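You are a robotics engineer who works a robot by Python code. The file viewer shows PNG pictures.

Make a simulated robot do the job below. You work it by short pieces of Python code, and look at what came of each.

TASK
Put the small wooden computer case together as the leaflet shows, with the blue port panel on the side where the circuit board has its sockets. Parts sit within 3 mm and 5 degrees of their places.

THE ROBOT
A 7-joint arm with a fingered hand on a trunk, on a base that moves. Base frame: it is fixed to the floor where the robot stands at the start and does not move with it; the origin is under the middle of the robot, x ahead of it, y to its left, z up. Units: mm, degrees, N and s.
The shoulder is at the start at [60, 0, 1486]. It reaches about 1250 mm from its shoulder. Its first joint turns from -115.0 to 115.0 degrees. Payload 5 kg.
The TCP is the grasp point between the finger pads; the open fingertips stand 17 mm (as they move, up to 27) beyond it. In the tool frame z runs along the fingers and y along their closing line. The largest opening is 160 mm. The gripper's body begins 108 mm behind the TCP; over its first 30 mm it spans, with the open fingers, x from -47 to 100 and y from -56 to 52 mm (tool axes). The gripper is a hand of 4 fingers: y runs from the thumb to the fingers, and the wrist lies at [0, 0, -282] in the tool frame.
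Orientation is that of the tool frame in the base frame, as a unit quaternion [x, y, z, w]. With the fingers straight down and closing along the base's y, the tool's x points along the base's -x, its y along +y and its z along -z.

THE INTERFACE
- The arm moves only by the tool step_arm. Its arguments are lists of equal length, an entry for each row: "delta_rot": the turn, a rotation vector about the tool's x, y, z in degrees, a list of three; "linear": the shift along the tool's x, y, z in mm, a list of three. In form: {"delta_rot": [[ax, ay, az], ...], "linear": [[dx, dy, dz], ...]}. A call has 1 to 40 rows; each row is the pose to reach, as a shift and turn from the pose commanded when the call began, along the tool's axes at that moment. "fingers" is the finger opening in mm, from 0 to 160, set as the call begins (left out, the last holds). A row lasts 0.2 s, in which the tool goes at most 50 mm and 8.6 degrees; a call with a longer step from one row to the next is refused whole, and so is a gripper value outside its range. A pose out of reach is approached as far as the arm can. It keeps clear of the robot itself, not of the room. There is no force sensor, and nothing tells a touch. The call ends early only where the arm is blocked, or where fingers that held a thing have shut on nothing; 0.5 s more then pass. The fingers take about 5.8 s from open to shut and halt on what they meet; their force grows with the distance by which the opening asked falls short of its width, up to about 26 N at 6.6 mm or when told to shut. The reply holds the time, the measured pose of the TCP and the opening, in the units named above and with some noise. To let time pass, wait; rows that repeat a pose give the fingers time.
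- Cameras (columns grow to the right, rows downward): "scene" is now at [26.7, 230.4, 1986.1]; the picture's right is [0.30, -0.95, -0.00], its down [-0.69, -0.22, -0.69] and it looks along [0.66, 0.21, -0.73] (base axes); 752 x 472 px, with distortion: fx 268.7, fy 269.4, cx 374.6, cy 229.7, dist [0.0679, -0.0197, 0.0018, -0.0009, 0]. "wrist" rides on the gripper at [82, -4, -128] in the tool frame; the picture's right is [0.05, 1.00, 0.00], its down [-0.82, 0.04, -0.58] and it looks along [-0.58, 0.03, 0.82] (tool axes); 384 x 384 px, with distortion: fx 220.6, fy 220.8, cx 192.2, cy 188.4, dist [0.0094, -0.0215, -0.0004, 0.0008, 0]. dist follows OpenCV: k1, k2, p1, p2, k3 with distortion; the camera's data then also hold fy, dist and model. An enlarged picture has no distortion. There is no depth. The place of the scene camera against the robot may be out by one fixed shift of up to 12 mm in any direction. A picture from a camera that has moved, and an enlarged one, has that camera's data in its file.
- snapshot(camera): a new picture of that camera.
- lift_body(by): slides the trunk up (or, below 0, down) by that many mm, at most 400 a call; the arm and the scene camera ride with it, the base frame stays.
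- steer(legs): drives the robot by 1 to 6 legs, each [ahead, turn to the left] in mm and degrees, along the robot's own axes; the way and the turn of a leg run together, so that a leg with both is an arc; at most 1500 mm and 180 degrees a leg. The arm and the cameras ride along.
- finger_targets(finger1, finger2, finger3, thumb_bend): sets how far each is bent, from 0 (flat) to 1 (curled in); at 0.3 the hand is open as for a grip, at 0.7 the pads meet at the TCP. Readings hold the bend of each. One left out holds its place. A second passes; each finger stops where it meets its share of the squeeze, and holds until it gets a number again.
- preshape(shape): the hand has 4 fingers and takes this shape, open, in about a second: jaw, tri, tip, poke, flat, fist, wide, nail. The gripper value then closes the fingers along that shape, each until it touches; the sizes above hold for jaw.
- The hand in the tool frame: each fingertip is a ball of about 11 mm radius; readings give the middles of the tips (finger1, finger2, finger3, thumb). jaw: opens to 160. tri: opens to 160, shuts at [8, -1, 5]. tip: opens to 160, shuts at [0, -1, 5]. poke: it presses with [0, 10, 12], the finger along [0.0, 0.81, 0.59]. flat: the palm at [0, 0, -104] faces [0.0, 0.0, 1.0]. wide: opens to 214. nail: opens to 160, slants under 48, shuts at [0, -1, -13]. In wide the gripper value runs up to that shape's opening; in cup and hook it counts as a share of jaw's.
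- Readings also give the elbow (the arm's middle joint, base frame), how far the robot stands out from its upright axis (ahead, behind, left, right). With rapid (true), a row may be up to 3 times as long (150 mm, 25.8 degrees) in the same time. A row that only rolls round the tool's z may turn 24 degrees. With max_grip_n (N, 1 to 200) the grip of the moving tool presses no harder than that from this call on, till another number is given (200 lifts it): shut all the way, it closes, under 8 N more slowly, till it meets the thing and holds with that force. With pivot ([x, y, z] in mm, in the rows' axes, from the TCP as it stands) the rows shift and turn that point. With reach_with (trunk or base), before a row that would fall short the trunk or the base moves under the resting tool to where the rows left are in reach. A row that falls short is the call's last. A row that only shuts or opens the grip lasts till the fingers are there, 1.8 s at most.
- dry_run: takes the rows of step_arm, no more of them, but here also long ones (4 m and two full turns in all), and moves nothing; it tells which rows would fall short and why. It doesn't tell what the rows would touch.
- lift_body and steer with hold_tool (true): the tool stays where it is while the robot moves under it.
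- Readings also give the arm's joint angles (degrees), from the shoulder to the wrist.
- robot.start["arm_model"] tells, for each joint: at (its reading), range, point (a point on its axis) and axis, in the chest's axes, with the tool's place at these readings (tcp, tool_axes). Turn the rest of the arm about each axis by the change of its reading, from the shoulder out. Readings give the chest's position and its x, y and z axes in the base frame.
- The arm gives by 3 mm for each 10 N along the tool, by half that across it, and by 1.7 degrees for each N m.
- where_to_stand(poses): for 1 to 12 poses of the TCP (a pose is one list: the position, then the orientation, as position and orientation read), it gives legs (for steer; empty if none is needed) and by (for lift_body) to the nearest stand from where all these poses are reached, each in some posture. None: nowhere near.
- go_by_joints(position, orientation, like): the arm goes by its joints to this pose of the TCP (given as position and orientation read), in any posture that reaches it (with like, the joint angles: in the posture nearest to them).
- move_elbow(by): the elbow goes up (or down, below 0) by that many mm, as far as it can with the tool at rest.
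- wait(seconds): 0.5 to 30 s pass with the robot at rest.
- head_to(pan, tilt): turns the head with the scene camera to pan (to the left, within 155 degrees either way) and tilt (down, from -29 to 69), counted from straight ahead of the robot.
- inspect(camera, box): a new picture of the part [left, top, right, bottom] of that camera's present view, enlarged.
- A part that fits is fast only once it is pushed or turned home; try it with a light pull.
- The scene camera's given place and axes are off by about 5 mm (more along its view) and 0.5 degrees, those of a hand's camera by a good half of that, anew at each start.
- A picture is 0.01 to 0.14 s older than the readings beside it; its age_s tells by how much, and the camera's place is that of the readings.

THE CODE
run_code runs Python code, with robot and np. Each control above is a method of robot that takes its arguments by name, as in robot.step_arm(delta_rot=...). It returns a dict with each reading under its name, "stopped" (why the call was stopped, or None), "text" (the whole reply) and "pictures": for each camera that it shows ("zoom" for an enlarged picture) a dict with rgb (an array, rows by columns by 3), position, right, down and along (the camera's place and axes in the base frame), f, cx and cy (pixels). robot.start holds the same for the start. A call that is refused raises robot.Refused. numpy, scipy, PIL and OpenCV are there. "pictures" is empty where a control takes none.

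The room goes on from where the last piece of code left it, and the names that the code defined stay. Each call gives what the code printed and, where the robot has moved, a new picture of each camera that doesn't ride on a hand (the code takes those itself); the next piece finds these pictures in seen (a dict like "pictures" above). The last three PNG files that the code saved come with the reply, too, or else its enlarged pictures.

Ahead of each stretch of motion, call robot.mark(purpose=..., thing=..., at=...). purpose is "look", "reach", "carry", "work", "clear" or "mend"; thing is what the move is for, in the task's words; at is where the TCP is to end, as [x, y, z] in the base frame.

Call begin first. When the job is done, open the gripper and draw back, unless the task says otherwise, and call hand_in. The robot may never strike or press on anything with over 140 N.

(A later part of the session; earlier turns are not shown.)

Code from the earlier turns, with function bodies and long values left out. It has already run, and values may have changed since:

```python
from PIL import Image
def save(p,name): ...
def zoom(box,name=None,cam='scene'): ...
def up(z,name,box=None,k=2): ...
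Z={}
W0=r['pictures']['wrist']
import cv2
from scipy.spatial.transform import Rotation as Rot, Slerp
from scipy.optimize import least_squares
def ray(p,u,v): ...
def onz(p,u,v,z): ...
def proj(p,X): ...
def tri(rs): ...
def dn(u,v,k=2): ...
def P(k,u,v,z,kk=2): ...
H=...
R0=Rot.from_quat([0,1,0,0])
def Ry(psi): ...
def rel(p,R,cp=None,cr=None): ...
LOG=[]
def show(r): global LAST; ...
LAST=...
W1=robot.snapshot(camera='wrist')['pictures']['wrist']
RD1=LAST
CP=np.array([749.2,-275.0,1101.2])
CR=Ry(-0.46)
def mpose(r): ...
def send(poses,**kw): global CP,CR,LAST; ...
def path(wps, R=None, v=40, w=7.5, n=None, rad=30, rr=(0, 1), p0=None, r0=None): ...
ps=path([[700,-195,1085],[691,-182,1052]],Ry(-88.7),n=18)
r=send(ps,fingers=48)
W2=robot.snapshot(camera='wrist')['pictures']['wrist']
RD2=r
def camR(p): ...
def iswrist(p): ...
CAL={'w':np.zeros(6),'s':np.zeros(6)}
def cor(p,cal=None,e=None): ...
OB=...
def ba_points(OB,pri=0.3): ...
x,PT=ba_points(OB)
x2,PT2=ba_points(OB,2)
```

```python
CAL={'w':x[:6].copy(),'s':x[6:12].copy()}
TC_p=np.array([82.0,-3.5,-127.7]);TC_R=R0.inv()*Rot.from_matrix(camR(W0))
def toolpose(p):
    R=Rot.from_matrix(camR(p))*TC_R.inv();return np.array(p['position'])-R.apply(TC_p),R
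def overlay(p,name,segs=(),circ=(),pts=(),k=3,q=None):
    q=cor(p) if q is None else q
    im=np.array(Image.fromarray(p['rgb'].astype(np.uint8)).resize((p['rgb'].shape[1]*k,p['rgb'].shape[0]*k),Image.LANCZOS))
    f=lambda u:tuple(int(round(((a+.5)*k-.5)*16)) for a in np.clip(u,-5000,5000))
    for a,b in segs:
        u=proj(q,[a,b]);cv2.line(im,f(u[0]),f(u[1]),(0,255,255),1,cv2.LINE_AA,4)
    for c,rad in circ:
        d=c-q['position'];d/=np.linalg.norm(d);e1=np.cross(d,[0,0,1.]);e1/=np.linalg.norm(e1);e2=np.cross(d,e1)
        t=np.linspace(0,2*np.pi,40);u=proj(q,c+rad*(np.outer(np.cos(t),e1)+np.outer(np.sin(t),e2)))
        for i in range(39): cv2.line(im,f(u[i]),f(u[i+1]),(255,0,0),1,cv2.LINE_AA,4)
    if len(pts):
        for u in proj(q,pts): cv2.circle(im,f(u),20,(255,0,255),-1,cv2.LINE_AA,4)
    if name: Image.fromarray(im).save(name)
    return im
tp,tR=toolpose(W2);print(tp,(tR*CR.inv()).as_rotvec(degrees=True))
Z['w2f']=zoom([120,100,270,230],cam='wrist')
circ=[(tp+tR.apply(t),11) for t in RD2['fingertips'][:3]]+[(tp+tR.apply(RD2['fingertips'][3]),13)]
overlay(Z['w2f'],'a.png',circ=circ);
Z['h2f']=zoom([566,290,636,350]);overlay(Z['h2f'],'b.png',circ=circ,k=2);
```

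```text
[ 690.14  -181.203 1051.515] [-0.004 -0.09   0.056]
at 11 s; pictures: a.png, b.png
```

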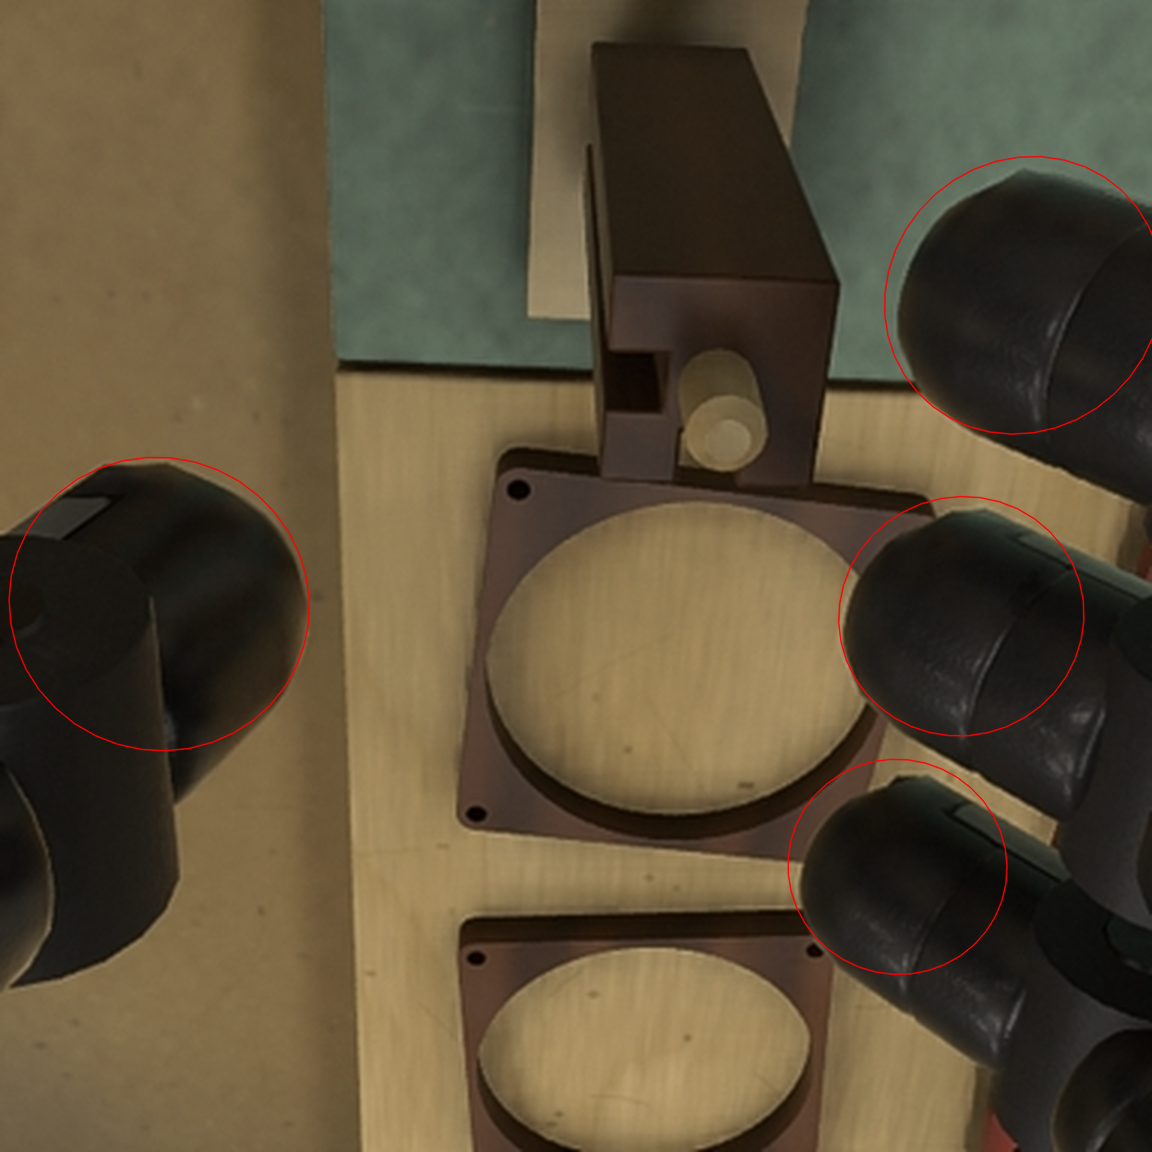

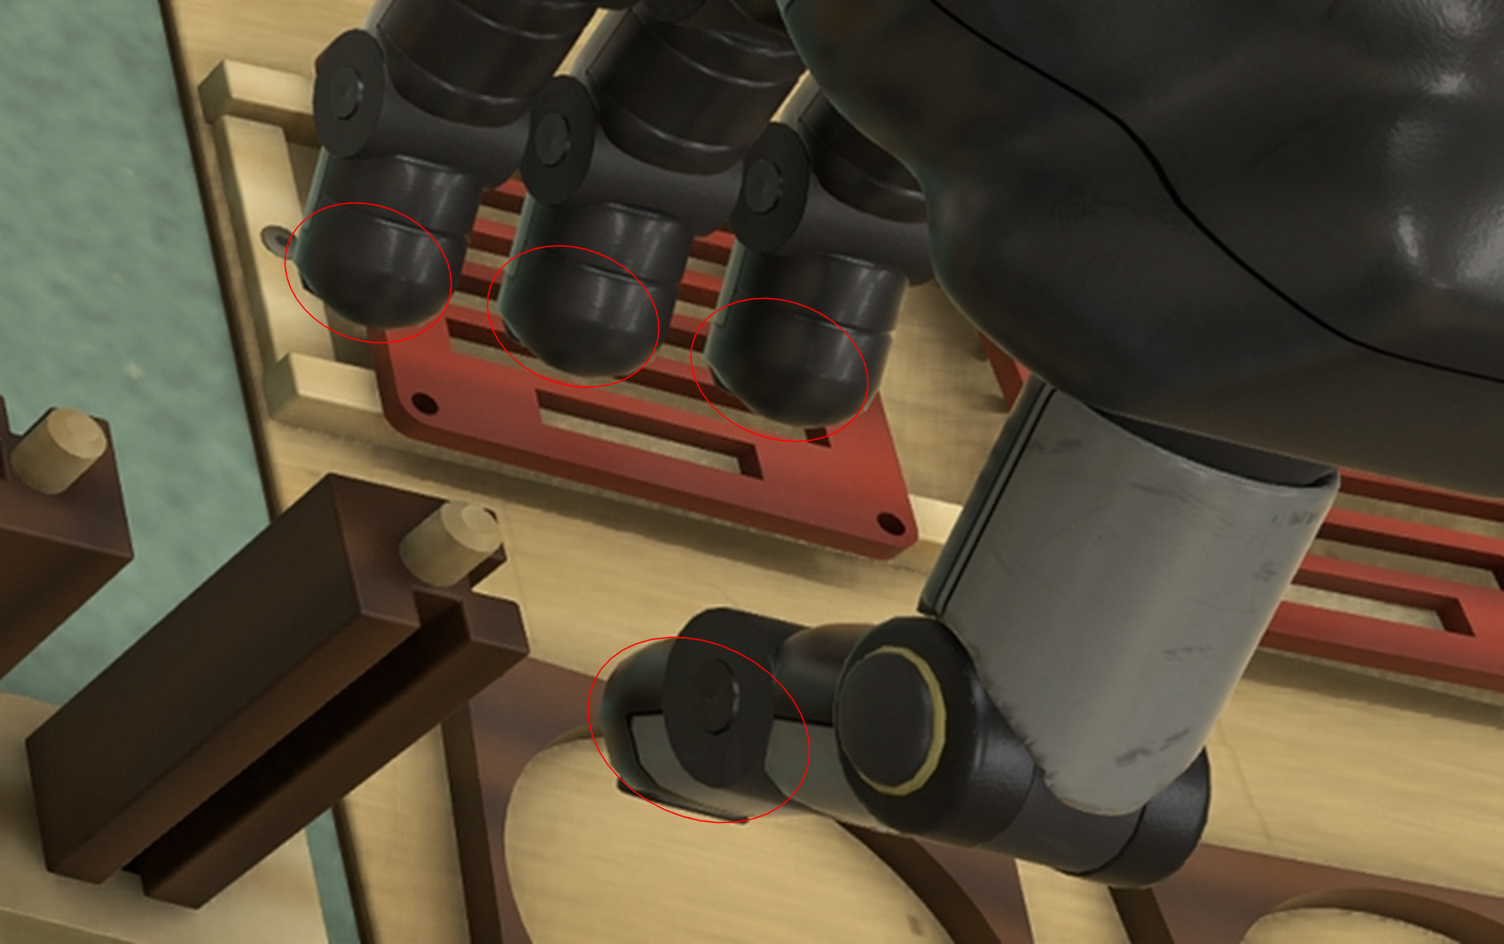

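```python
def on_toolx(p,u,v,xx):
    tp,tR=toolpose(p);o,d=ray(cor(p),u,v);o=tR.inv().apply(o-tp);d=tR.inv().apply(d);return o+d*(xx-o[0])/d[0]
for n,uv,xx in (('f1 dist',(898,378),43),('f1 mid',(1108,484),44),('f2 dist',(846,522),13),('th dist',(350,510),15),('th mid',(132,622),17)): print(n,on_toolx(W2,*dn(*uv,3),xx))
from scipy.ndimage import map_coordinates,gaussian_filter
import copy
DIM=dict(a=25.6,h=109.3,gw=7.6,gd=7.6,pr=5.0,ph=15.,L=210.,W=170.,sy=170.,sx=130.,hs=16.8,bt=20.,pl=158.,vl=118.,pt=6.,pH=108.,lL=210.,lW=170.,lt=12.,lr=5.5,ten=16.,tl=14.)
def loop(P): return [(P[i],P[(i+1)%len(P)]) for i in range(len(P))]
def rect(cx,cy,w,l,z): return [(cx-w/2,cy-l/2,z),(cx+w/2,cy-l/2,z),(cx+w/2,cy+l/2,z),(cx-w/2,cy+l/2,z)]
def boxsegs(w,l,z0,z1,cx=0,cy=0):
    A,B=rect(cx,cy,w,l,z0),rect(cx,cy,w,l,z1);return loop(A)+loop(B)+list(zip(A,B))
def geom(kind,D):
    if kind=='post':
        a=D['a']/2;g=D['gw']/2;b=a-D['gd'];h=D['h']
        O=[(-a,-a),(a,-a),(a,-g),(b,-g),(b,g),(a,g),(a,a),(g,a),(g,b),(-g,b),(-g,a),(-a,a)]
        S=loop([(x,y,h) for x,y in O])
        B=loop([(x,y,0) for x,y in O]);S+=[B[i] for i in (0,1,5,6,10,11)]
        c=1-D.get('rc',0.15)/a
        S+=[((O[i][0]*c,O[i][1]*c,0),(O[i][0]*c,O[i][1]*c,h)) for i in (0,1,6,11)]
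        r=D['pr']+.8
        X=[((-a,-a,0),(b,b,h)),((-a,-a,0),(a,-g,h)),((-a,-a,0),(-g,a,h)),((g,g,0),(a,a,h)),((-r,-r,h),(r,r,h+D['ph']+1))]
    elif kind=='base':
        S=loop(rect(0,0,D['W'],D['L'],0))
        for i in(-1,1):
            for j in(-1,1): S+=loop(rect(i*D['sx']/2,j*D['sy']/2,D['hs'],D['hs'],0))
        X=[((30,-42,0),(58,42,20))]
    elif kind in('long','vent'):
        l=D['pl'] if kind=='long' else D['vl'];t=D['pt']
        S=boxsegs(t,l,0,D['pH']);X=[((-t/2,-l/2,0),(t/2,l/2,D['pH']))]
    elif kind=='lid':
        S=boxsegs(D['lW'],D['lL'],-D['lt'],0)[4:]
        X=[((-D['lW']/2,-D['lL']/2,-D['lt']),(D['lW']/2,D['lL']/2,0)),((-10,-56,0),(10,56,40))]
        t=np.linspace(0,2*np.pi,13)[:-1];r=D['lr']/np.cos(np.pi/12)
        for i in(-1,1):
            for j in(-1,1): S+=loop([(i*D['sx']/2+r*np.cos(a),j*D['sy']/2+r*np.sin(a),0) for a in t])
    return np.array(S,float),np.array(X,float)
def Rz(a): return Rot.from_euler('z',a,degrees=True)
def wsegs(o,D=None):
    S,_=geom(o['kind'],DIM if D is None else D);return (o['R'].apply(S.reshape(-1,3))+o['p']).reshape(-1,2,3)
def handcaps(tp,tR,tips):
    C=[]
    for i,t in enumerate(tips):
        t=np.array(t);s=1 if i<3 else -1
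        a=t+[0,s*20,-20];b=np.array([t[0],s*(50+abs(t[1])*.5),-55]);c=np.array([t[0],s*45,-115])
        r=14 if i<3 else 16
        C+=[(t,a,r),(a,b,r+4),(b,c,r+6)]
    C+=[(np.array([0,-20,-145.]),np.array([0,20,-145.]),55),(np.array([0,0,-160.]),np.array([0,0,-300.]),60),(np.array([40,0,-150.]),np.array([85,0,-145.]),0 )]
    return [(tp+tR.apply(a),tp+tR.apply(b),r) for a,b,r in C]
def visible(o,X,objs,caps=(),extra=()):
    vis=np.ones(len(X),bool)
    for ob in list(objs.values())+list(extra):
        B=ob['boxes'] if 'boxes' in ob else geom(ob['kind'],DIM)[1]
        Ri=ob['R'].inv();xl=Ri.apply(X-ob['p']);d=Ri.apply(o-ob['p'])-xl;d[np.abs(d)<1e-9]=1e-9
        for lo,hi in np.array(B,float):
            t1=(lo+.3-xl)/d;t2=(hi-.3-xl)/d
            tn=np.minimum(t1,t2).max(1);tf=np.maximum(t1,t2).min(1)
            vis&=~((tn<tf)&(tf>0)&(tn<1))
    d=o-X;L=np.linalg.norm(d,axis=1);d=d/L[:,None]
    for a,b,r in caps:
        for s in np.linspace(0,1,7):
            c=a+(b-a)*s
            if np.linalg.norm(c-o)<r+5: continue
            t=np.clip(((c-X)*d).sum(1),0,L);vis&=np.linalg.norm(X+d*t[:,None]-c,axis=1)>r
    return vis
def prep(p):
    if '_im' not in p: p['_im']=gaussian_filter(np.sqrt(p['rgb'].astype(float)/255)*255,(0.6,0.6,0))
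    return p['_im']
EXTRA=[]
def findedges(p,q,name,objs,rng,step=2.0,thr=2.0):
    o=objs[name];S=wsegs(o);idx=[];T=[]
    for i,(a,b) in enumerate(S):
        L=np.linalg.norm(b-a);n=max(1,min(int(L/step),24));m=min(1.2/L,.5)
        for t in (np.linspace(m,1-m,n) if n>1 else [.5]): idx.append(i);T.append(t)
    idx=np.array(idx);T=np.array(T);X=S[idx,0]+(S[idx,1]-S[idx,0])*T[:,None]
    dd=S[idx,1]-S[idx,0];dd/=np.linalg.norm(dd,axis=1)[:,None]
    u=proj(q,X);tg=proj(q,X+dd*.5)-u;tl=np.linalg.norm(tg,axis=1);tg/=tl[:,None]+1e-9;nr=np.c_[-tg[:,1],tg[:,0]]
    dep=(X-q['position'])@q['along'];ppm=q['f']/np.maximum(dep,1)
    Hh,Ww=p['rgb'].shape[:2]
    ok=(dep>20)&(u[:,0]>4)&(u[:,0]<Ww-5)&(u[:,1]>4)&(u[:,1]<Hh-5)&(tl*2/ppm>.12)
    ok&=visible(q['position'],X,objs,p.get('caps',()),EXTRA)
    im=prep(p);out=[]
    for i in np.where(ok)[0]:
        k=max(rng*ppm[i],2.0);s=np.arange(-np.ceil(k)-1,np.ceil(k)+1.01,.5)
        pts=u[i]+s[:,None,None]*nr[i]+np.arange(-2,3)[None,:,None]*tg[i]
        pr=np.stack([map_coordinates(im[...,c],[pts[...,1],pts[...,0]],order=1,mode='nearest').mean(1) for c in range(3)],1)
        g=np.linalg.norm(pr[2:]-pr[:-2],axis=1);s=s[1:-1]
        pk=np.where((g[1:-1]>=g[:-2])&(g[1:-1]>g[2:])&(g[1:-1]>thr))[0]+1
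        if not len(pk): continue
        j=pk[np.argmax(np.sqrt(g[pk])*np.exp(-.5*(s[pk]/k)**2))]
        ds=.5*(g[j-1]-g[j+1])/(g[j-1]-2*g[j]+g[j+1]-1e-9)*.5
        out.append((idx[i],T[i],*(u[i]+(s[j]+ds)*nr[i]),*nr[i],min(1,g[j]/10),ppm[i]))
    return np.array(out).reshape(-1,8)
def fit(views,free={},dims=(),cal=False,rngs=(3,1.5,.8,.6),verbose=True,extra_res=None,calpri=None):
    # views: (picture, names fitted, names present); free: name -> prior sigma(6)
    global CAL
    fn=list(free);base={n:(OBJ[n]['p'].copy(),OBJ[n]['R']) for n in fn}
    x=np.r_[np.zeros(6*len(fn)),[DIM[d] for d in dims],np.r_[CAL['w'],CAL['s']] if cal else []];x0=x.copy()
    def setx(x):
        for i,n in enumerate(fn):
            OBJ[n]['p']=base[n][0]+x[6*i:6*i+3];OBJ[n]['R']=Rot.from_rotvec(x[6*i+3:6*i+6],degrees=True)*base[n][1]
        for i,d in enumerate(dims): DIM[d]=x[6*len(fn)+i]
        if cal: CAL['w']=x[-12:-6].copy();CAL['s']=x[-6:].copy()
    for rng in rngs:
        setx(x);M=[]
        for p,ns,pres in views:
            q=cor(p);M.append([(n,findedges(p,q,n,{m:OBJ[m] for m in set(ns)|set(pres)},rng)) for n in ns])
        def res(x,split=False):
            setx(x);out=[];WS={}
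            for (p,_,_),mm in zip(views,M):
                q=cor(p)
                for n,E in mm:
                    if not len(E): 
                        if split: out.append((n,0,0))
                        continue
                    if n not in WS: WS[n]=wsegs(OBJ[n])
                    S=WS[n][E[:,0].astype(int)];X=S[:,0]+(S[:,1]-S[:,0])*E[:,1:2]
                    e=((proj(q,X)-E[:,2:4])*E[:,4:6]).sum(1)
                    out.append((n,len(e),round(float(np.median(np.abs(e/E[:,7]))),2)) if split else e*E[:,6]/np.hypot(.3,.1*E[:,7]))
            if split: return out
            e=np.concatenate(out);e=np.sign(e)*np.sqrt(np.log1p(e*e/2)*2)
            pr=[x[6*i:6*i+6]/np.array(free[n],float) for i,n in enumerate(fn)]+[(x-x0)[6*len(fn):6*len(fn)+len(dims)]/2]
            if cal: pr.append((x[-12:]-(0 if calpri is None else x0[-12:]))/(np.array([2.5]*3+[.3]*3+[8]*3+[.5]*3)*(.3 if calpri is None else calpri)))
            if extra_res: pr.append(np.atleast_1d(extra_res()))
            return np.concatenate([e]+pr)
        s=least_squares(res,x,diff_step=None,max_nfev=15);x=s.x
    setx(x)
    if verbose:
        sd=np.sqrt(np.diag(np.linalg.pinv(s.jac.T@s.jac)))
        print('edges',res(x,True))
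        for i,n in enumerate(fn): print(n,desc(OBJ[n]),'sd',np.round(sd[6*i:6*i+6],2))
        if dims: print({d:round(DIM[d],2) for d in dims})
        if cal: print(CAL,'sd',sd[-12:])
def desc(o):
    z=o['R'].apply([0,0,1]);xx=o['R'].apply([1,0,0])
    return 'p %s yaw %.2f lean(x,y) %.2f %.2f'%(np.round(o['p'],2),np.degrees(np.arctan2(xx[1],xx[0])),np.degrees(z[0]),np.degrees(z[1]))
def ov(p,ns,name=None,pres=(),k=None):
    k=k or (2 if not iswrist(p) else 3);q=cor(p);segs=[]
    for n in ns:
        for a,b in wsegs(OBJ[n]):
            m=max(1,int(np.linalg.norm(b-a)/3));t=np.linspace(0,1,2*m+1);X=a+(b-a)*t[:,None]
            v=visible(q['position'],X[1::2],{m_:OBJ[m_] for m_ in set(ns)|set(pres)},p.get('caps',()),EXTRA)&((X[1::2]-q['position'])@q['along']>20)
            segs+=[((X[2*i]+X[2*i+1])/2,(X[2*i+1]+X[2*i+2])/2) for i in range(m) if v[i]]
    return overlay(p,name,segs=segs,k=k)
OBJ={'P4':dict(kind='post',p=np.array([707.4,-181.8,883.2]),R=Rz(181.8)),'P3':dict(kind='post',p=np.array([705.6,-121.6,883.2]),R=Rz(1.8)),
'P2':dict(kind='post',p=np.array([703.8,-61.4,883.2]),R=Rz(-88.2)),'P1':dict(kind='post',p=np.array([702,-1.2,883.2]),R=Rz(-88.2))}
caps=handcaps(tp,tR,RD2['fingertips'])
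for k in('w2','w2a','w2b','h2f','h2'):Z[k]['caps']=caps
PS=['P1','P2','P3','P4'];DIM['rc']=.15
V0=[(Z['posts'],PS,PS),(Z['posts1'],PS,PS)]+[(Z[k],['P3','P4'],PS) for k in('w0','w1a','w1b','w2a','w2b')]
fit(V0,{n:[5,5,5,.3,.3,3] for n in PS},dims=['a','h','gw','gd','rc'],cal=True,rngs=(2,1,.6))
ov(Z['posts1'],PS,'a.png');ov(Z['w2'],PS,'b.png');
```

```text
f1 dist [ 43.     48.096 -22.528]
f1 mid [ 44.     58.2   -59.123]
f2 dist [ 13.     49.648 -18.214]
th dist [ 15.    -43.659 -24.417]
th mid [ 17.    -63.254 -58.924]
edges [('P1', 140, 0.08), ('P2', 138, 0.07), ('P3', 140, 0.1), ('P4', 138, 0.11), ('P1', 139, 0.07), ('P2', 137, 0.07), ('P3', 135, 0.11), ('P4', 134, 0.09), ('P3', 135, 0.11), ('P4', 138, 0.05), ('P3', 36, 0.07), ('P4', 142, 0.06), ('P3', 123, 0.08), ('P4', 30, 0.09), ('P3', 0, 0), ('P4', 139, 0.07), ('P3', 122, 0.08), ('P4', 0, 0)]
P1 p [702.2   -1.51 882.38] yaw -88.81 lean(x,y) 0.08 -0.02 sd [0.19 0.08 0.77 0.02 0.04 0.07]
P2 p [703.95 -61.62 882.78] yaw -89.00 lean(x,y) 0.03 0.02 sd [0.15 0.09 0.74 0.03 0.04 0.08]
P3 p [ 705.53 -121.52  883.6 ] yaw 1.62 lean(x,y) -0.07 0.05 sd [0.04 0.03 0.69 0.02 0.01 0.05]
P4 p [ 707.38 -181.64  883.66] yaw -178.26 lean(x,y) -0.05 0.03 sd [0.03 0.03 0.69 0.02 0.01 0.04]
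{'a': np.float64(25.67), 'h': np.float64(109.46), 'gw': np.float64(7.42), 'gd': np.float64(6.98), 'rc': np.float64(0.03)}
{'w': array([-3.102,  2.653,  1.867, -0.382,  0.181,  0.27 ]), 's': array([-5.843, -3.295,  3.107,  0.151,  0.067, -0.503])} sd [0.068 0.399 0.563 0.011 0.012 0.011 0.297 0.506 0.547 0.006 0.007 0.023]
at 11 s; pictures: a.png, b.png
```

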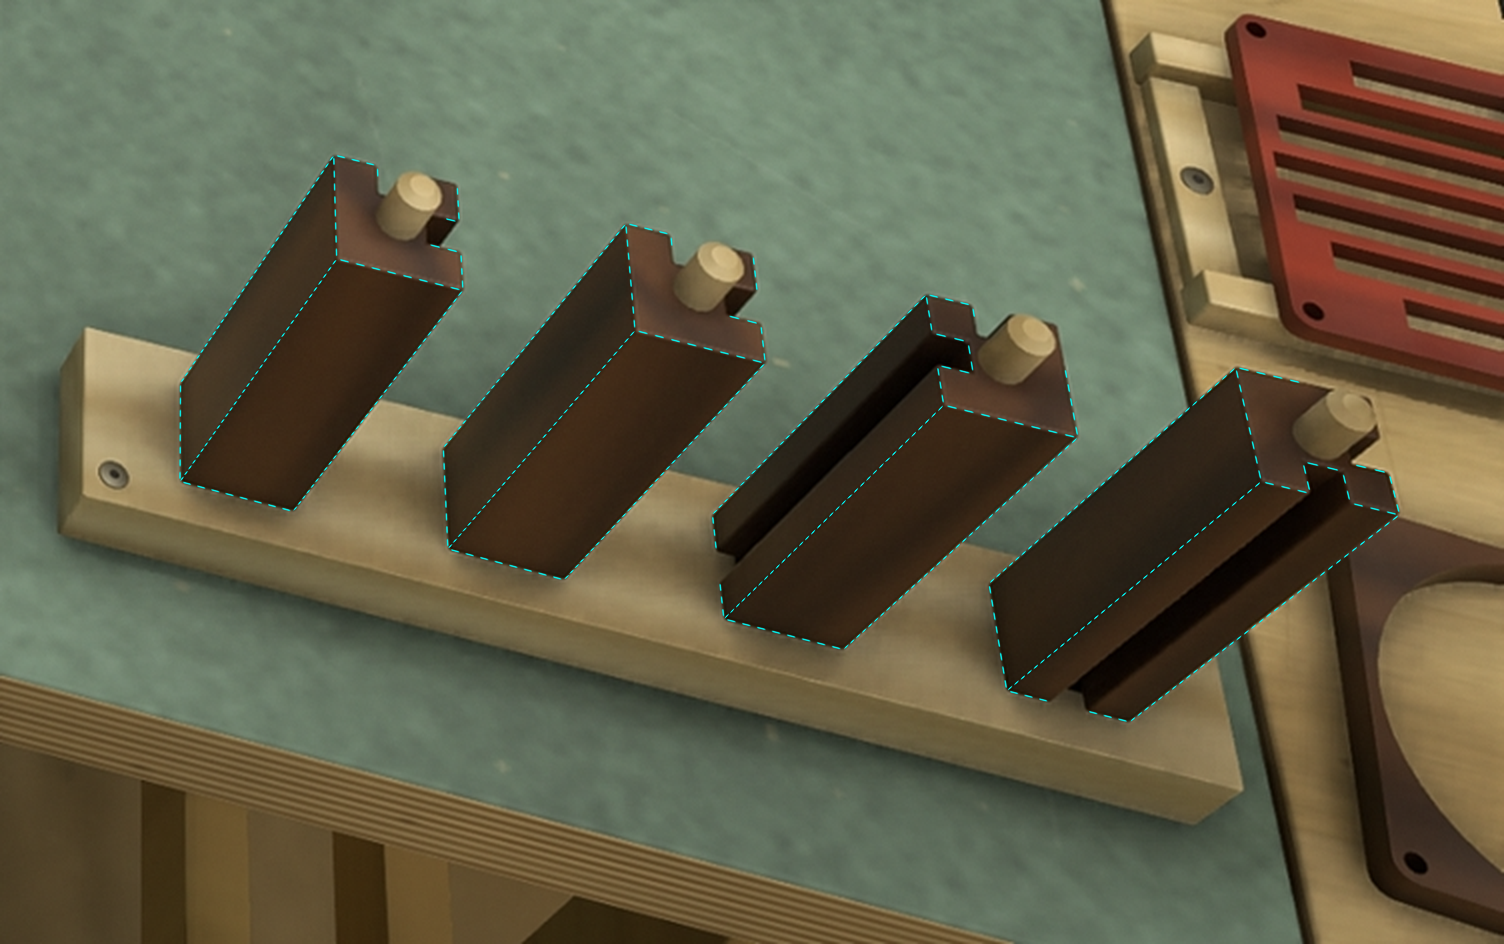

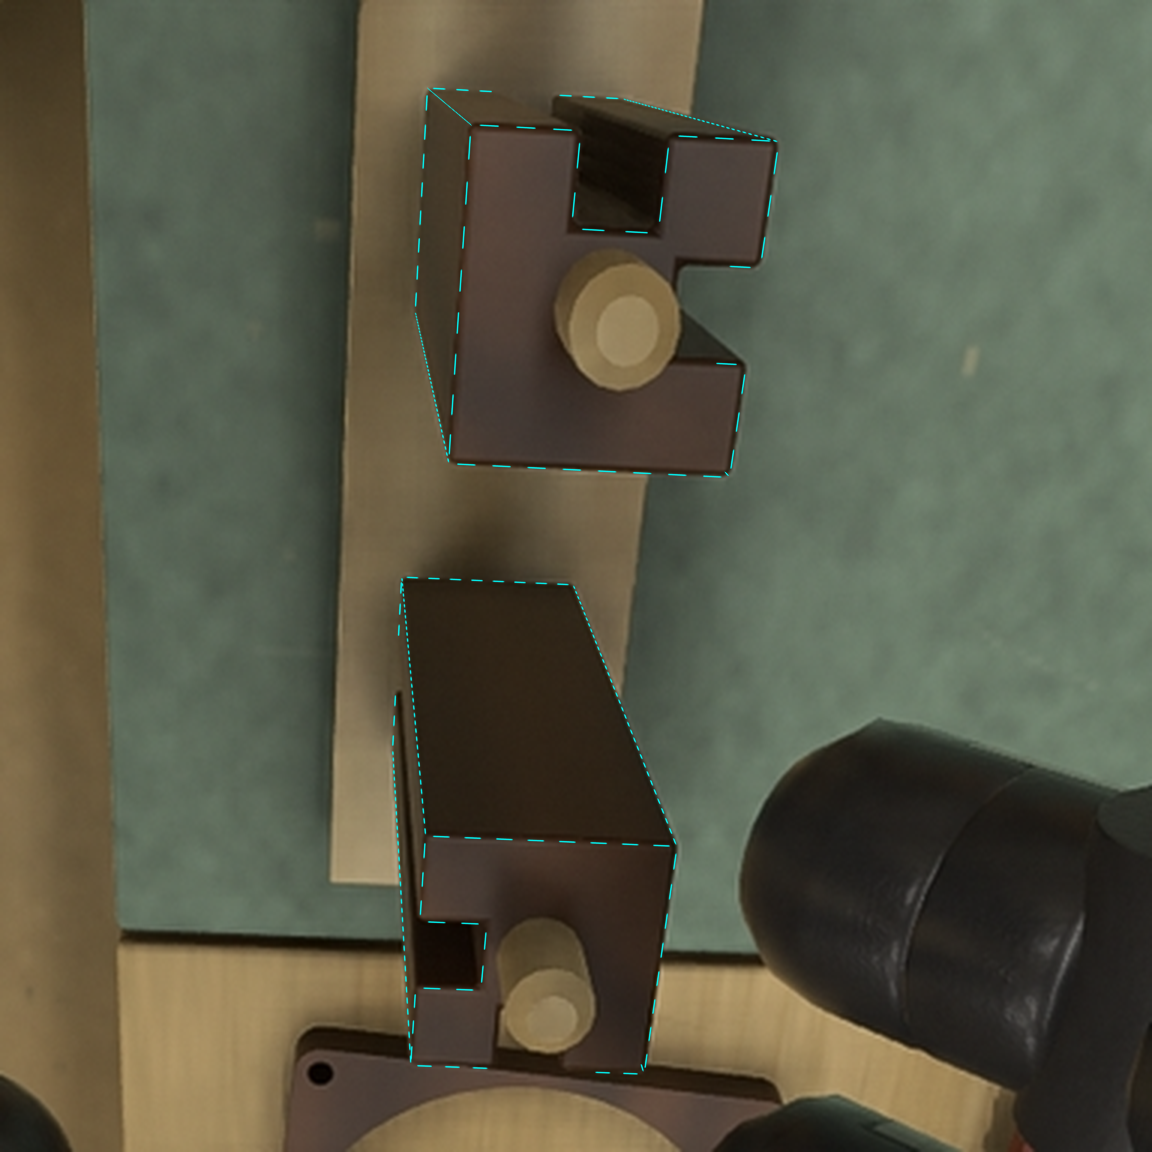

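```python
def P(k,u,v,z,kk=2): return onz(cor(Z[k]),*dn(u,v,kk),z)
c=np.array([[P('base',*a,883.3) for a in v] for v in H.values()]).mean(1);print(c)
OBJ['B']=dict(kind='base',p=c.mean(0),R=Rz(1.65))
VB=[(Z['base'],['B'],[]),(Z['base1'],['B'],[])]
fit(VB,{'B':[5,5,.1,.02,.02,3]},dims=['L','W','sx','sy','hs'])
ov(Z['base1'],['B'],'a.png')
zz=972
for n,kind,a,b in(('blue','long',(398,487),(960,622)),('v1','vent',(526,360),(934,455)),('v2','vent',(580,224),(978,313)),('red','long',(566,82),(1088,198))):
    A,B=P('pan',*a,zz),P('pan',*b,zz);print(n,A,B,np.linalg.norm(A-B))
    OBJ[n]=dict(kind=kind,p=(A+B)/2+[3,0,-108],R=Rz(1.65))
print('blue bottom',P('pan',415,708,864),P('pan',944,840,864))
PN=['blue','v1','v2','red']
EXTRA=[dict(p=np.array([785,462,863.]),R=Rz(1.65),boxes=[((-100,-45,0),(100,45,21))])]
VP=[(Z['pan'],PN,[]),(Z['pan1'],PN,[])]
fit(VP,{n:[5,5,.3,.05,3,2] for n in PN},dims=['pl','vl','pt','pH'])
ov(Z['pan1'],PN,'b.png')
c=np.array([P('lid',*a,875.5) for a in[(385,349),(1000,286),(1122,640),(471,712)]]);print(c)
OBJ['lid']=dict(kind='lid',p=c.mean(0),R=Rz(26))
VL=[(Z['lid'],['lid'],PN),(Z['lid1'],['lid'],PN)]
fit(VL,{'lid':[5,5,2,.02,.02,3]},dims=['lL','lW','lt','lr'])
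ov(Z['lid1'],['lid'],'c.png',PN);
```

```text
[[822.174 282.941 883.3  ]
 [827.767 112.906 883.3  ]
 [697.727 108.79  883.3  ]
 [691.905 278.761 883.3  ]]
edges [('B', 224, 0.09), ('B', 224, 0.11)]
B p [759.84 196.11 883.35] yaw 1.86 lean(x,y) -0.00 0.02 sd [0.07 0.02 0.1  0.02 0.02 0.01]
{'L': np.float64(209.88), 'W': np.float64(170.16), 'sx': np.float64(130.25), 'sy': np.float64(170.16), 'hs': np.float64(16.7)}
blue [698.191 543.598 972.   ] [703.481 386.624 972.   ] 157.06309137298314
v1 [749.543 525.126 972.   ] [753.573 408.305 972.   ] 116.89065536561624
v2 [800.005 526.84  972.   ] [804.437 410.191 972.   ] 116.7330764242653
red [849.205 548.34  972.   ] [854.339 391.506 972.   ] 156.9182952771839
blue bottom [698.108 543.894 864.   ] [703.389 386.693 864.   ]
edges [('blue', 141, 0.14), ('v1', 95, 0.1), ('v2', 114, 0.09), ('red', 135, 0.14), ('blue', 139, 0.13), ('v1', 98, 0.07), ('v2', 119, 0.07), ('red', 117, 0.09)]
blue p [702.38 465.11 864.96] yaw 2.01 lean(x,y) -0.89 -0.18 sd [0.15 0.07 0.24 0.03 0.08 0.03]
v1 p [750.21 466.18 864.3 ] yaw 1.89 lean(x,y) 0.53 0.04 sd [0.45 0.12 0.26 0.05 0.23 0.05]
v2 p [801.12 468.05 864.5 ] yaw 1.96 lean(x,y) 0.07 -0.04 sd [0.32 0.1  0.26 0.04 0.16 0.05]
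red p [853.53 470.09 864.3 ] yaw 2.00 lean(x,y) -1.12 -0.13 sd [0.2  0.07 0.25 0.04 0.1  0.04]
{'pl': np.float64(156.43), 'vl': np.float64(116.94), 'pt': np.float64(6.15), 'pH': np.float64(112.01)}
[[1080.324  516.621  875.5  ]
 [1155.475  364.516  875.5  ]
 [1039.216  307.047  875.5  ]
 [ 963.769  459.176  875.5  ]]
edges [('lid', 154, 0.14), ('lid', 151, 0.1)]
lid p [1060.44  412.14  874.56] yaw 26.37 lean(x,y) -0.00 0.03 sd [0.25 0.05 0.25 0.02 0.02 0.02]
{'lL': np.float64(209.56), 'lW': np.float64(170.16), 'lt': np.float64(12.0), 'lr': np.float64(5.19)}
at 11 s; pictures: a.png, b.png, c.png
```

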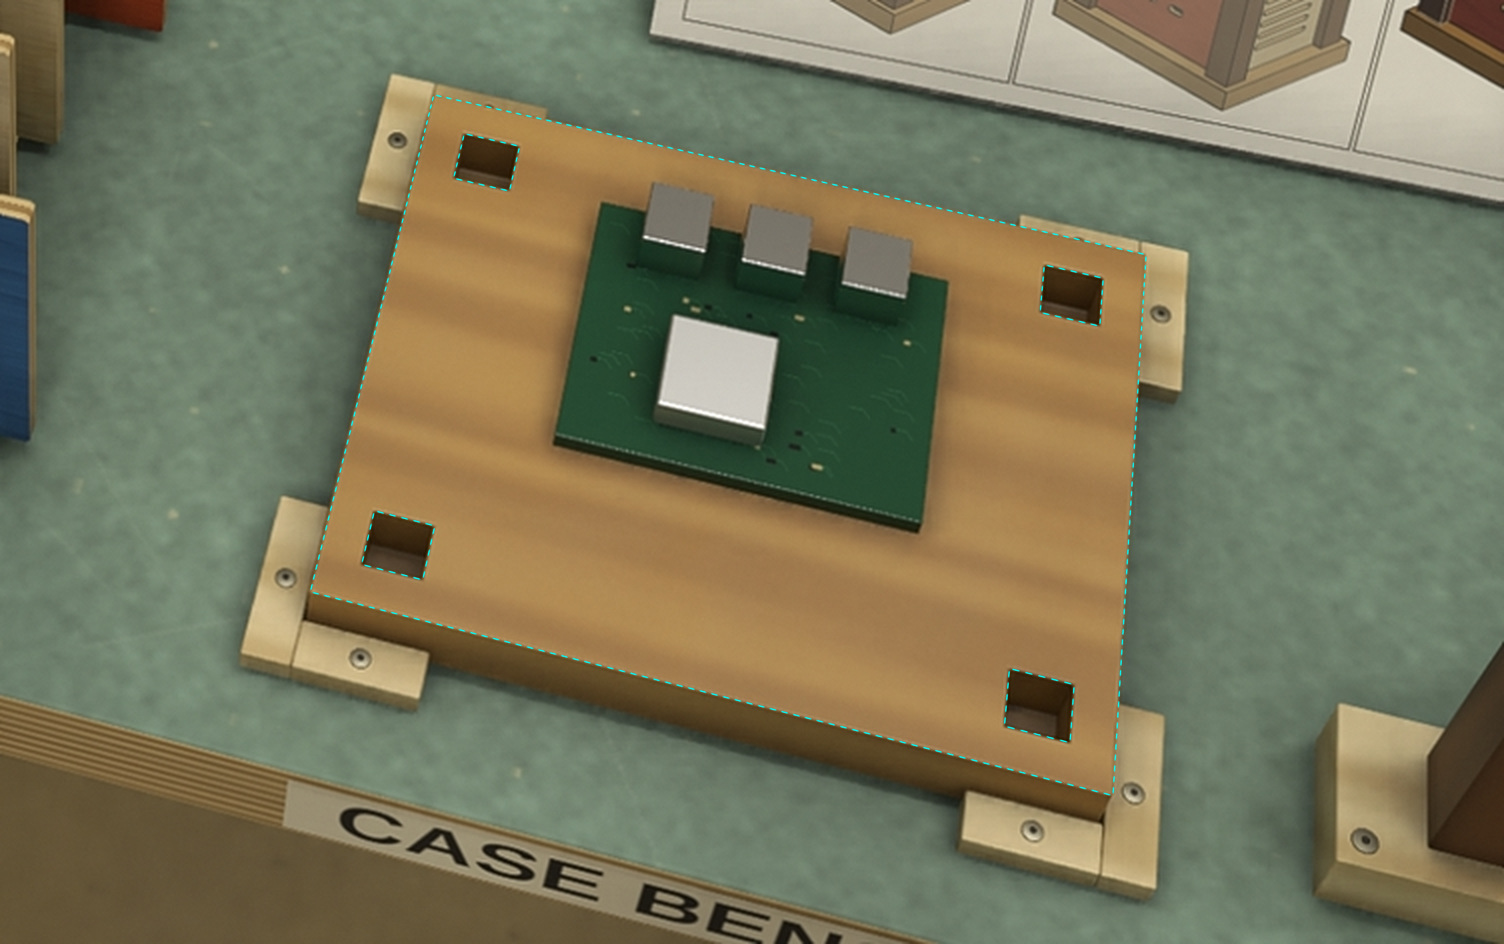

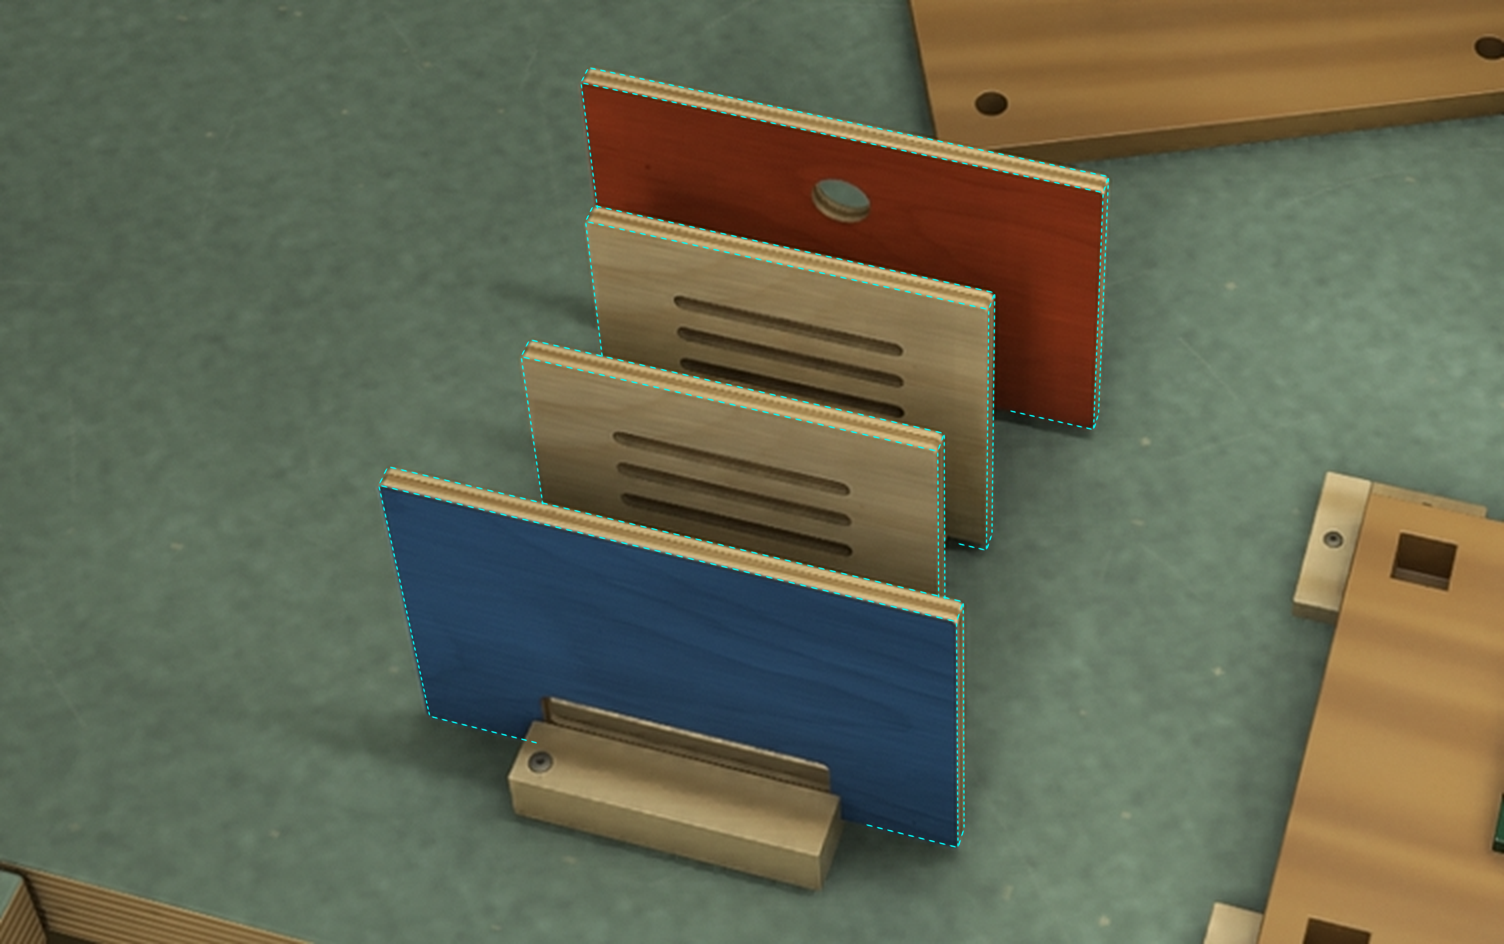

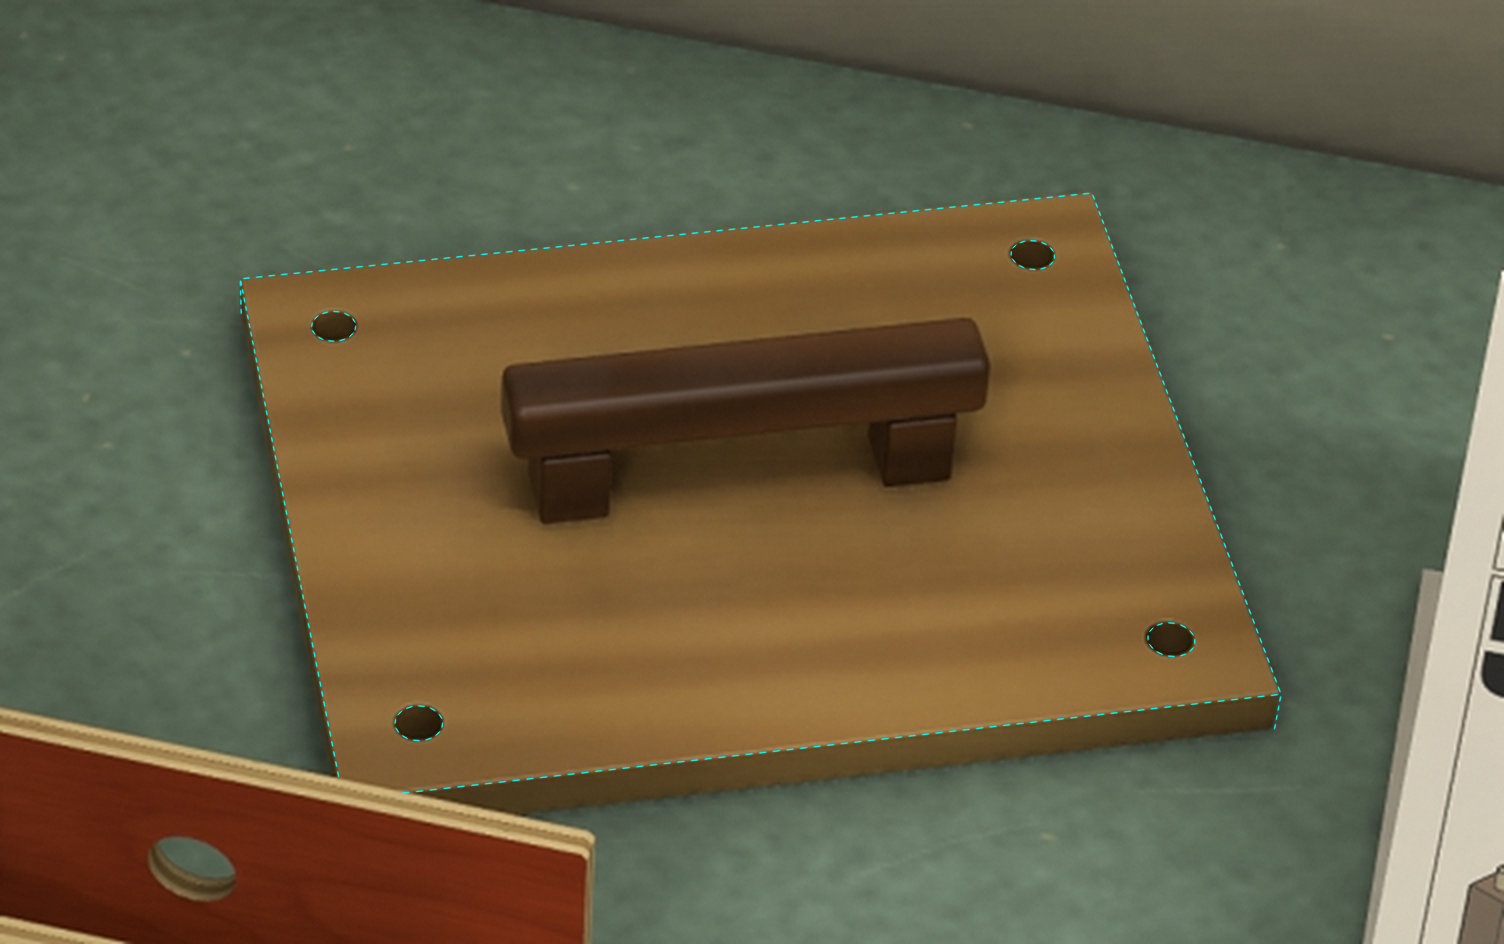

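```python
DIM.update(L=210.,W=170.,sx=130.,sy=170.,hs=16.7)
def Rx(a): return Rot.from_euler('x',a,degrees=True)
def actual():
    w=robot.snapshot(camera='wrist')['pictures']['wrist'];tp,tR=toolpose(w)
    print('   actual',tp,'act-cmd',tp-CP,(tR*CR.inv()).as_rotvec(degrees=True));return tp,tR,w
OFF=tp-CP;CP=CP+OFF;CR=tR   # track the commanded pose in camera-measured terms
Rg=Ry(-88.25)*Rx(-3)
pg=OBJ['P4']['p']+[0,0,85]-Rg.apply([0,0,5]);print(pg)
robot.mark(purpose='reach',thing='first corner post',at=list(map(float,pg)))
r=send(path([pg+[0,0,55],pg],Rg,v=22,rad=20,rr=(0,.5)),fingers=36)
tp,tR,w=actual();up(w,'a.png',k=3)
```

```text
[ 707.117 -181.652  973.649]
t 12.5 stop None cmd [ 707.117 -181.652  973.649] meas-cmd [-1.517 -0.948  1.851] rot [ 0.112 -0.077  0.198] w 35.9 
   tips [[30.1, 27.9, 6.0], [0.7, 28.1, 5.7], [-30.0, 27.5, 6.3], [0.1, -30.1, 4.2]] q [25.8, 19.3, 3.3, 132.6, 0.5, 25.4, -25.6] chest [208.3, -1.0, 1186.5]
   actual [ 706.302 -183.555  975.25 ] act-cmd [-0.815 -1.903  1.601] [ 0.022 -0.103  0.206]
at 12 s; pictures: scene, a.png
```

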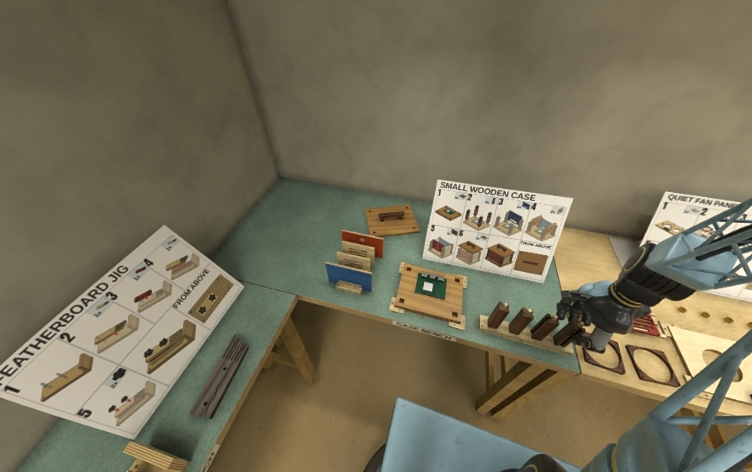

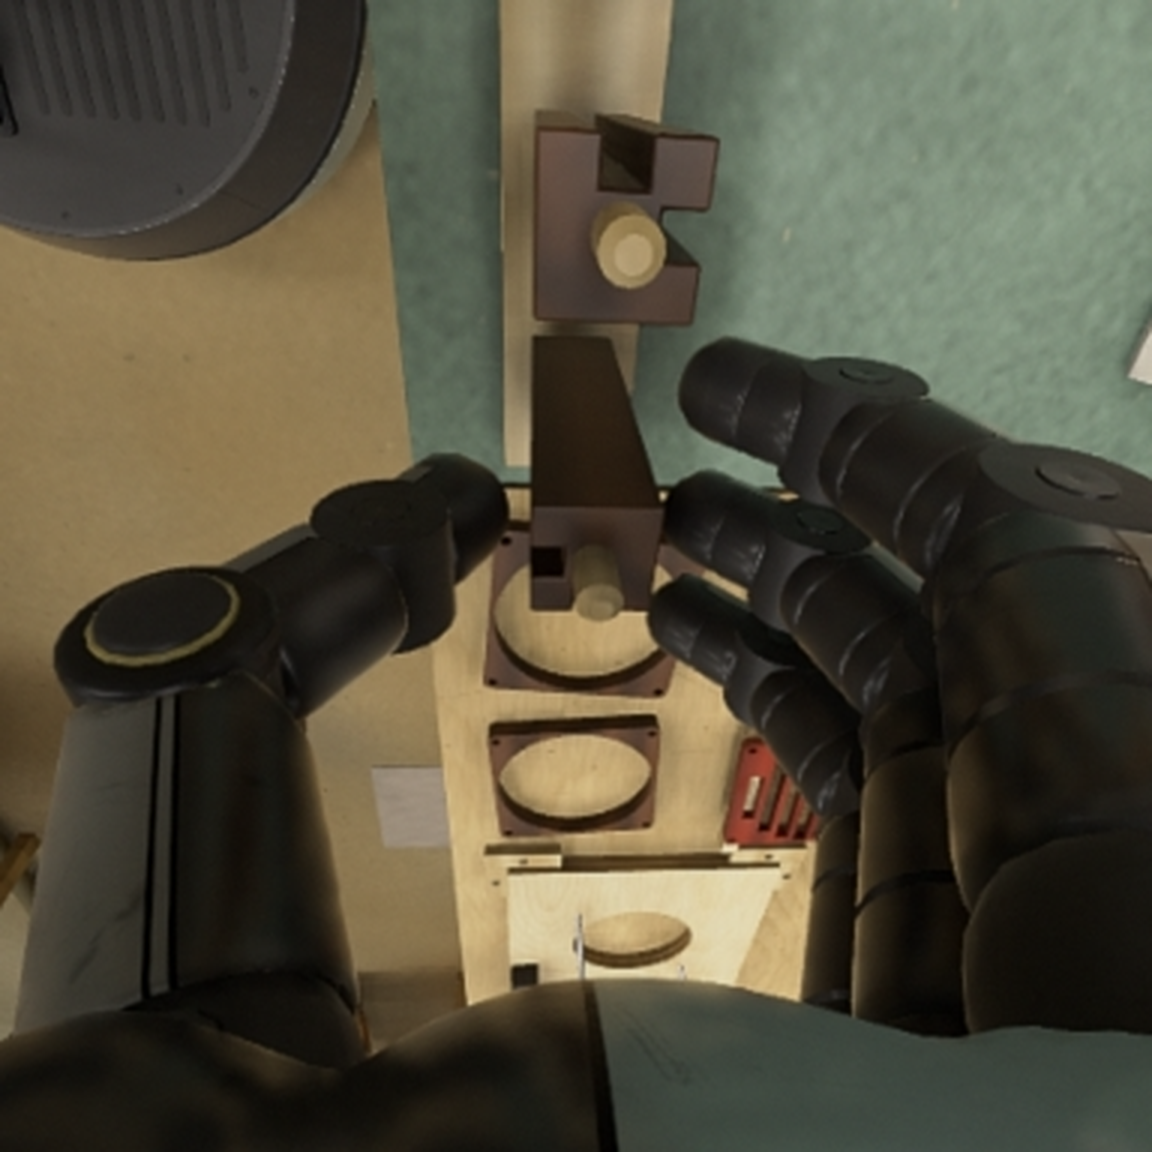

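```python
def capture():
    global CUR
    w=robot.snapshot(camera='wrist')['pictures']['wrist'];s=robot.snapshot(camera='scene')['pictures']['scene']
    tp,tR=toolpose(w);CUR=dict(wrist=w,scene=s,tp=tp,tR=tR,caps=handcaps(tp,tR,LAST['fingertips']))
    w['caps']=s['caps']=CUR['caps'];return CUR
def zoomon(cam,X,mar=6,minw=None):
    p=CUR[cam];u=proj(cor(p),np.array(X).reshape(-1,3));Hh,Ww=p['rgb'].shape[:2]
    lo=np.clip(u.min(0)-mar,0,[Ww-10,Hh-10]);hi=np.clip(u.max(0)+mar,10,[Ww,Hh])
    mw=np.array([Ww,Hh])/(minw or 6.);c=(lo+hi)/2;h=np.maximum(hi-lo,mw)/2
    c=np.clip(c,h,np.array([Ww,Hh])-h)
    z=zoom([*(c-h),*(c+h)],cam=cam);z['caps']=CUR['caps'];return z
def intool(n):
    o=OBJ[n];return CUR['tR'].inv().apply(o['p']-CUR['tp']),CUR['tR'].inv()*o['R']
capture()
za=zoomon('wrist',wsegs(OBJ['P4']));zb=zoomon('wrist',wsegs(OBJ['P3']));zs=zoomon('scene',[wsegs(OBJ[n]) for n in PS])
keep=copy.deepcopy(OBJ)
V3=[(za,['P4'],PS),(zb,['P3'],PS)]
fit(V3,{n:[5,5,5,.3,.3,3] for n in ['P3','P4']})
OBJ=copy.deepcopy(keep)
fit([(zs,['P1','P2','P3'],PS)],{n:[5,5,.05,.03,.03,3] for n in ['P1','P2','P3']})
OBJ=copy.deepcopy(keep)
```

```text
edges [('P4', 140, 0.05), ('P3', 122, 0.02)]
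P3 p [ 704.99 -122.48  885.06] yaw 1.69 lean(x,y) -0.26 0.23 sd [0.03 0.03 0.12 0.02 0.02 0.07]
P4 p [ 706.91 -182.4   884.97] yaw -178.09 lean(x,y) -0.27 0.18 sd [0.03 0.05 0.14 0.04 0.02 0.07]
edges [('P1', 139, 0.06), ('P2', 137, 0.07), ('P3', 135, 0.09)]
P1 p [702.17  -1.23 882.38] yaw -88.97 lean(x,y) 0.08 -0.01 sd [0.06 0.04 0.05 0.02 0.02 0.1 ]
P2 p [703.92 -61.31 882.78] yaw -89.19 lean(x,y) 0.03 0.01 sd [0.05 0.04 0.05 0.02 0.02 0.12]
P3 p [ 705.46 -121.2   883.59] yaw 0.72 lean(x,y) -0.06 0.06 sd [0.05 0.05 0.05 0.02 0.02 0.13]
at 12 s; pictures: 094_zoom.png, 095_zoom.png, 096_zoom.png
```

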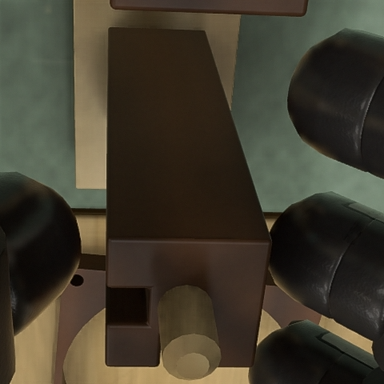

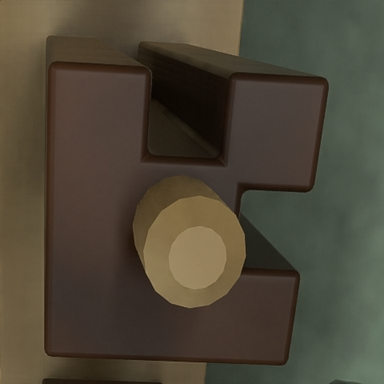

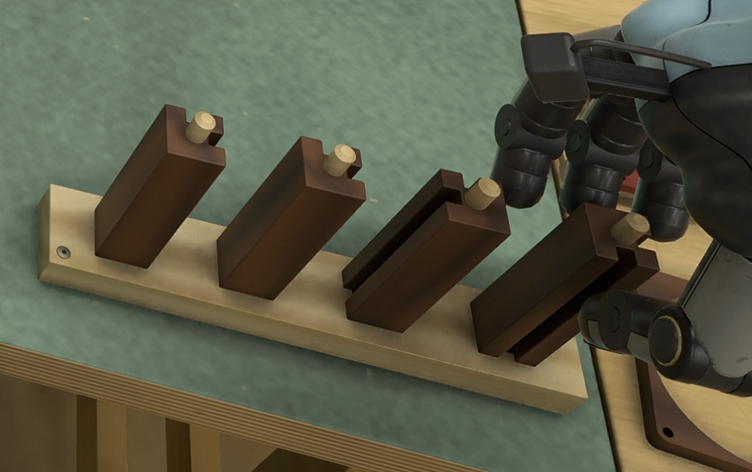

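```python
t=CP+[0,1.4,0]
r=send([(t,CR)]*5,fingers=16)
capture();print(CUR['tp'],CUR['tp']-CP,r['bend'])
za=zoomon('wrist',wsegs(OBJ['P4']));zb=zoomon('wrist',wsegs(OBJ['P3']))
fit([(za,['P4'],PS),(zb,['P3'],PS)],{n:[5,5,5,3,3,3] for n in ['P3','P4']})
print(intool('P4')[0]);OBJ['P3']=copy.deepcopy(keep['P3'])
ov(CUR['wrist'],['P4'],'a.png');
```

```text
t 13.9 stop None cmd [ 707.117 -180.252  973.649] meas-cmd [-0.317 -0.548  2.051] rot [-0.052 -0.082  0.276] w 21.0 
   tips [[30.0, 11.1, 1.7], [0.1, 25.3, 5.6], [-29.5, 10.8, 1.9], [0.1, -17.9, 2.6]] q [25.7, 19.3, 3.3, 132.7, 0.6, 25.2, -25.4] chest [208.4, -1.1, 1186.4]
[ 707.091 -181.932  974.455] [-0.026 -1.68   0.806] [0.71, 0.63, 0.71, 0.65]
edges [('P4', 56, 0.12), ('P3', 122, 0.02)]
P3 p [ 704.71 -122.29  884.39] yaw 1.62 lean(x,y) -0.09 0.20 sd [0.03 0.03 0.12 0.02 0.02 0.07]
P4 p [ 708.22 -182.88  883.91] yaw -176.59 lean(x,y) -0.75 -0.10 sd [0.11 0.15 0.46 0.09 0.08 0.27]
[-1.033 -3.986 90.464]
at 14 s; pictures: scene, a.png
```

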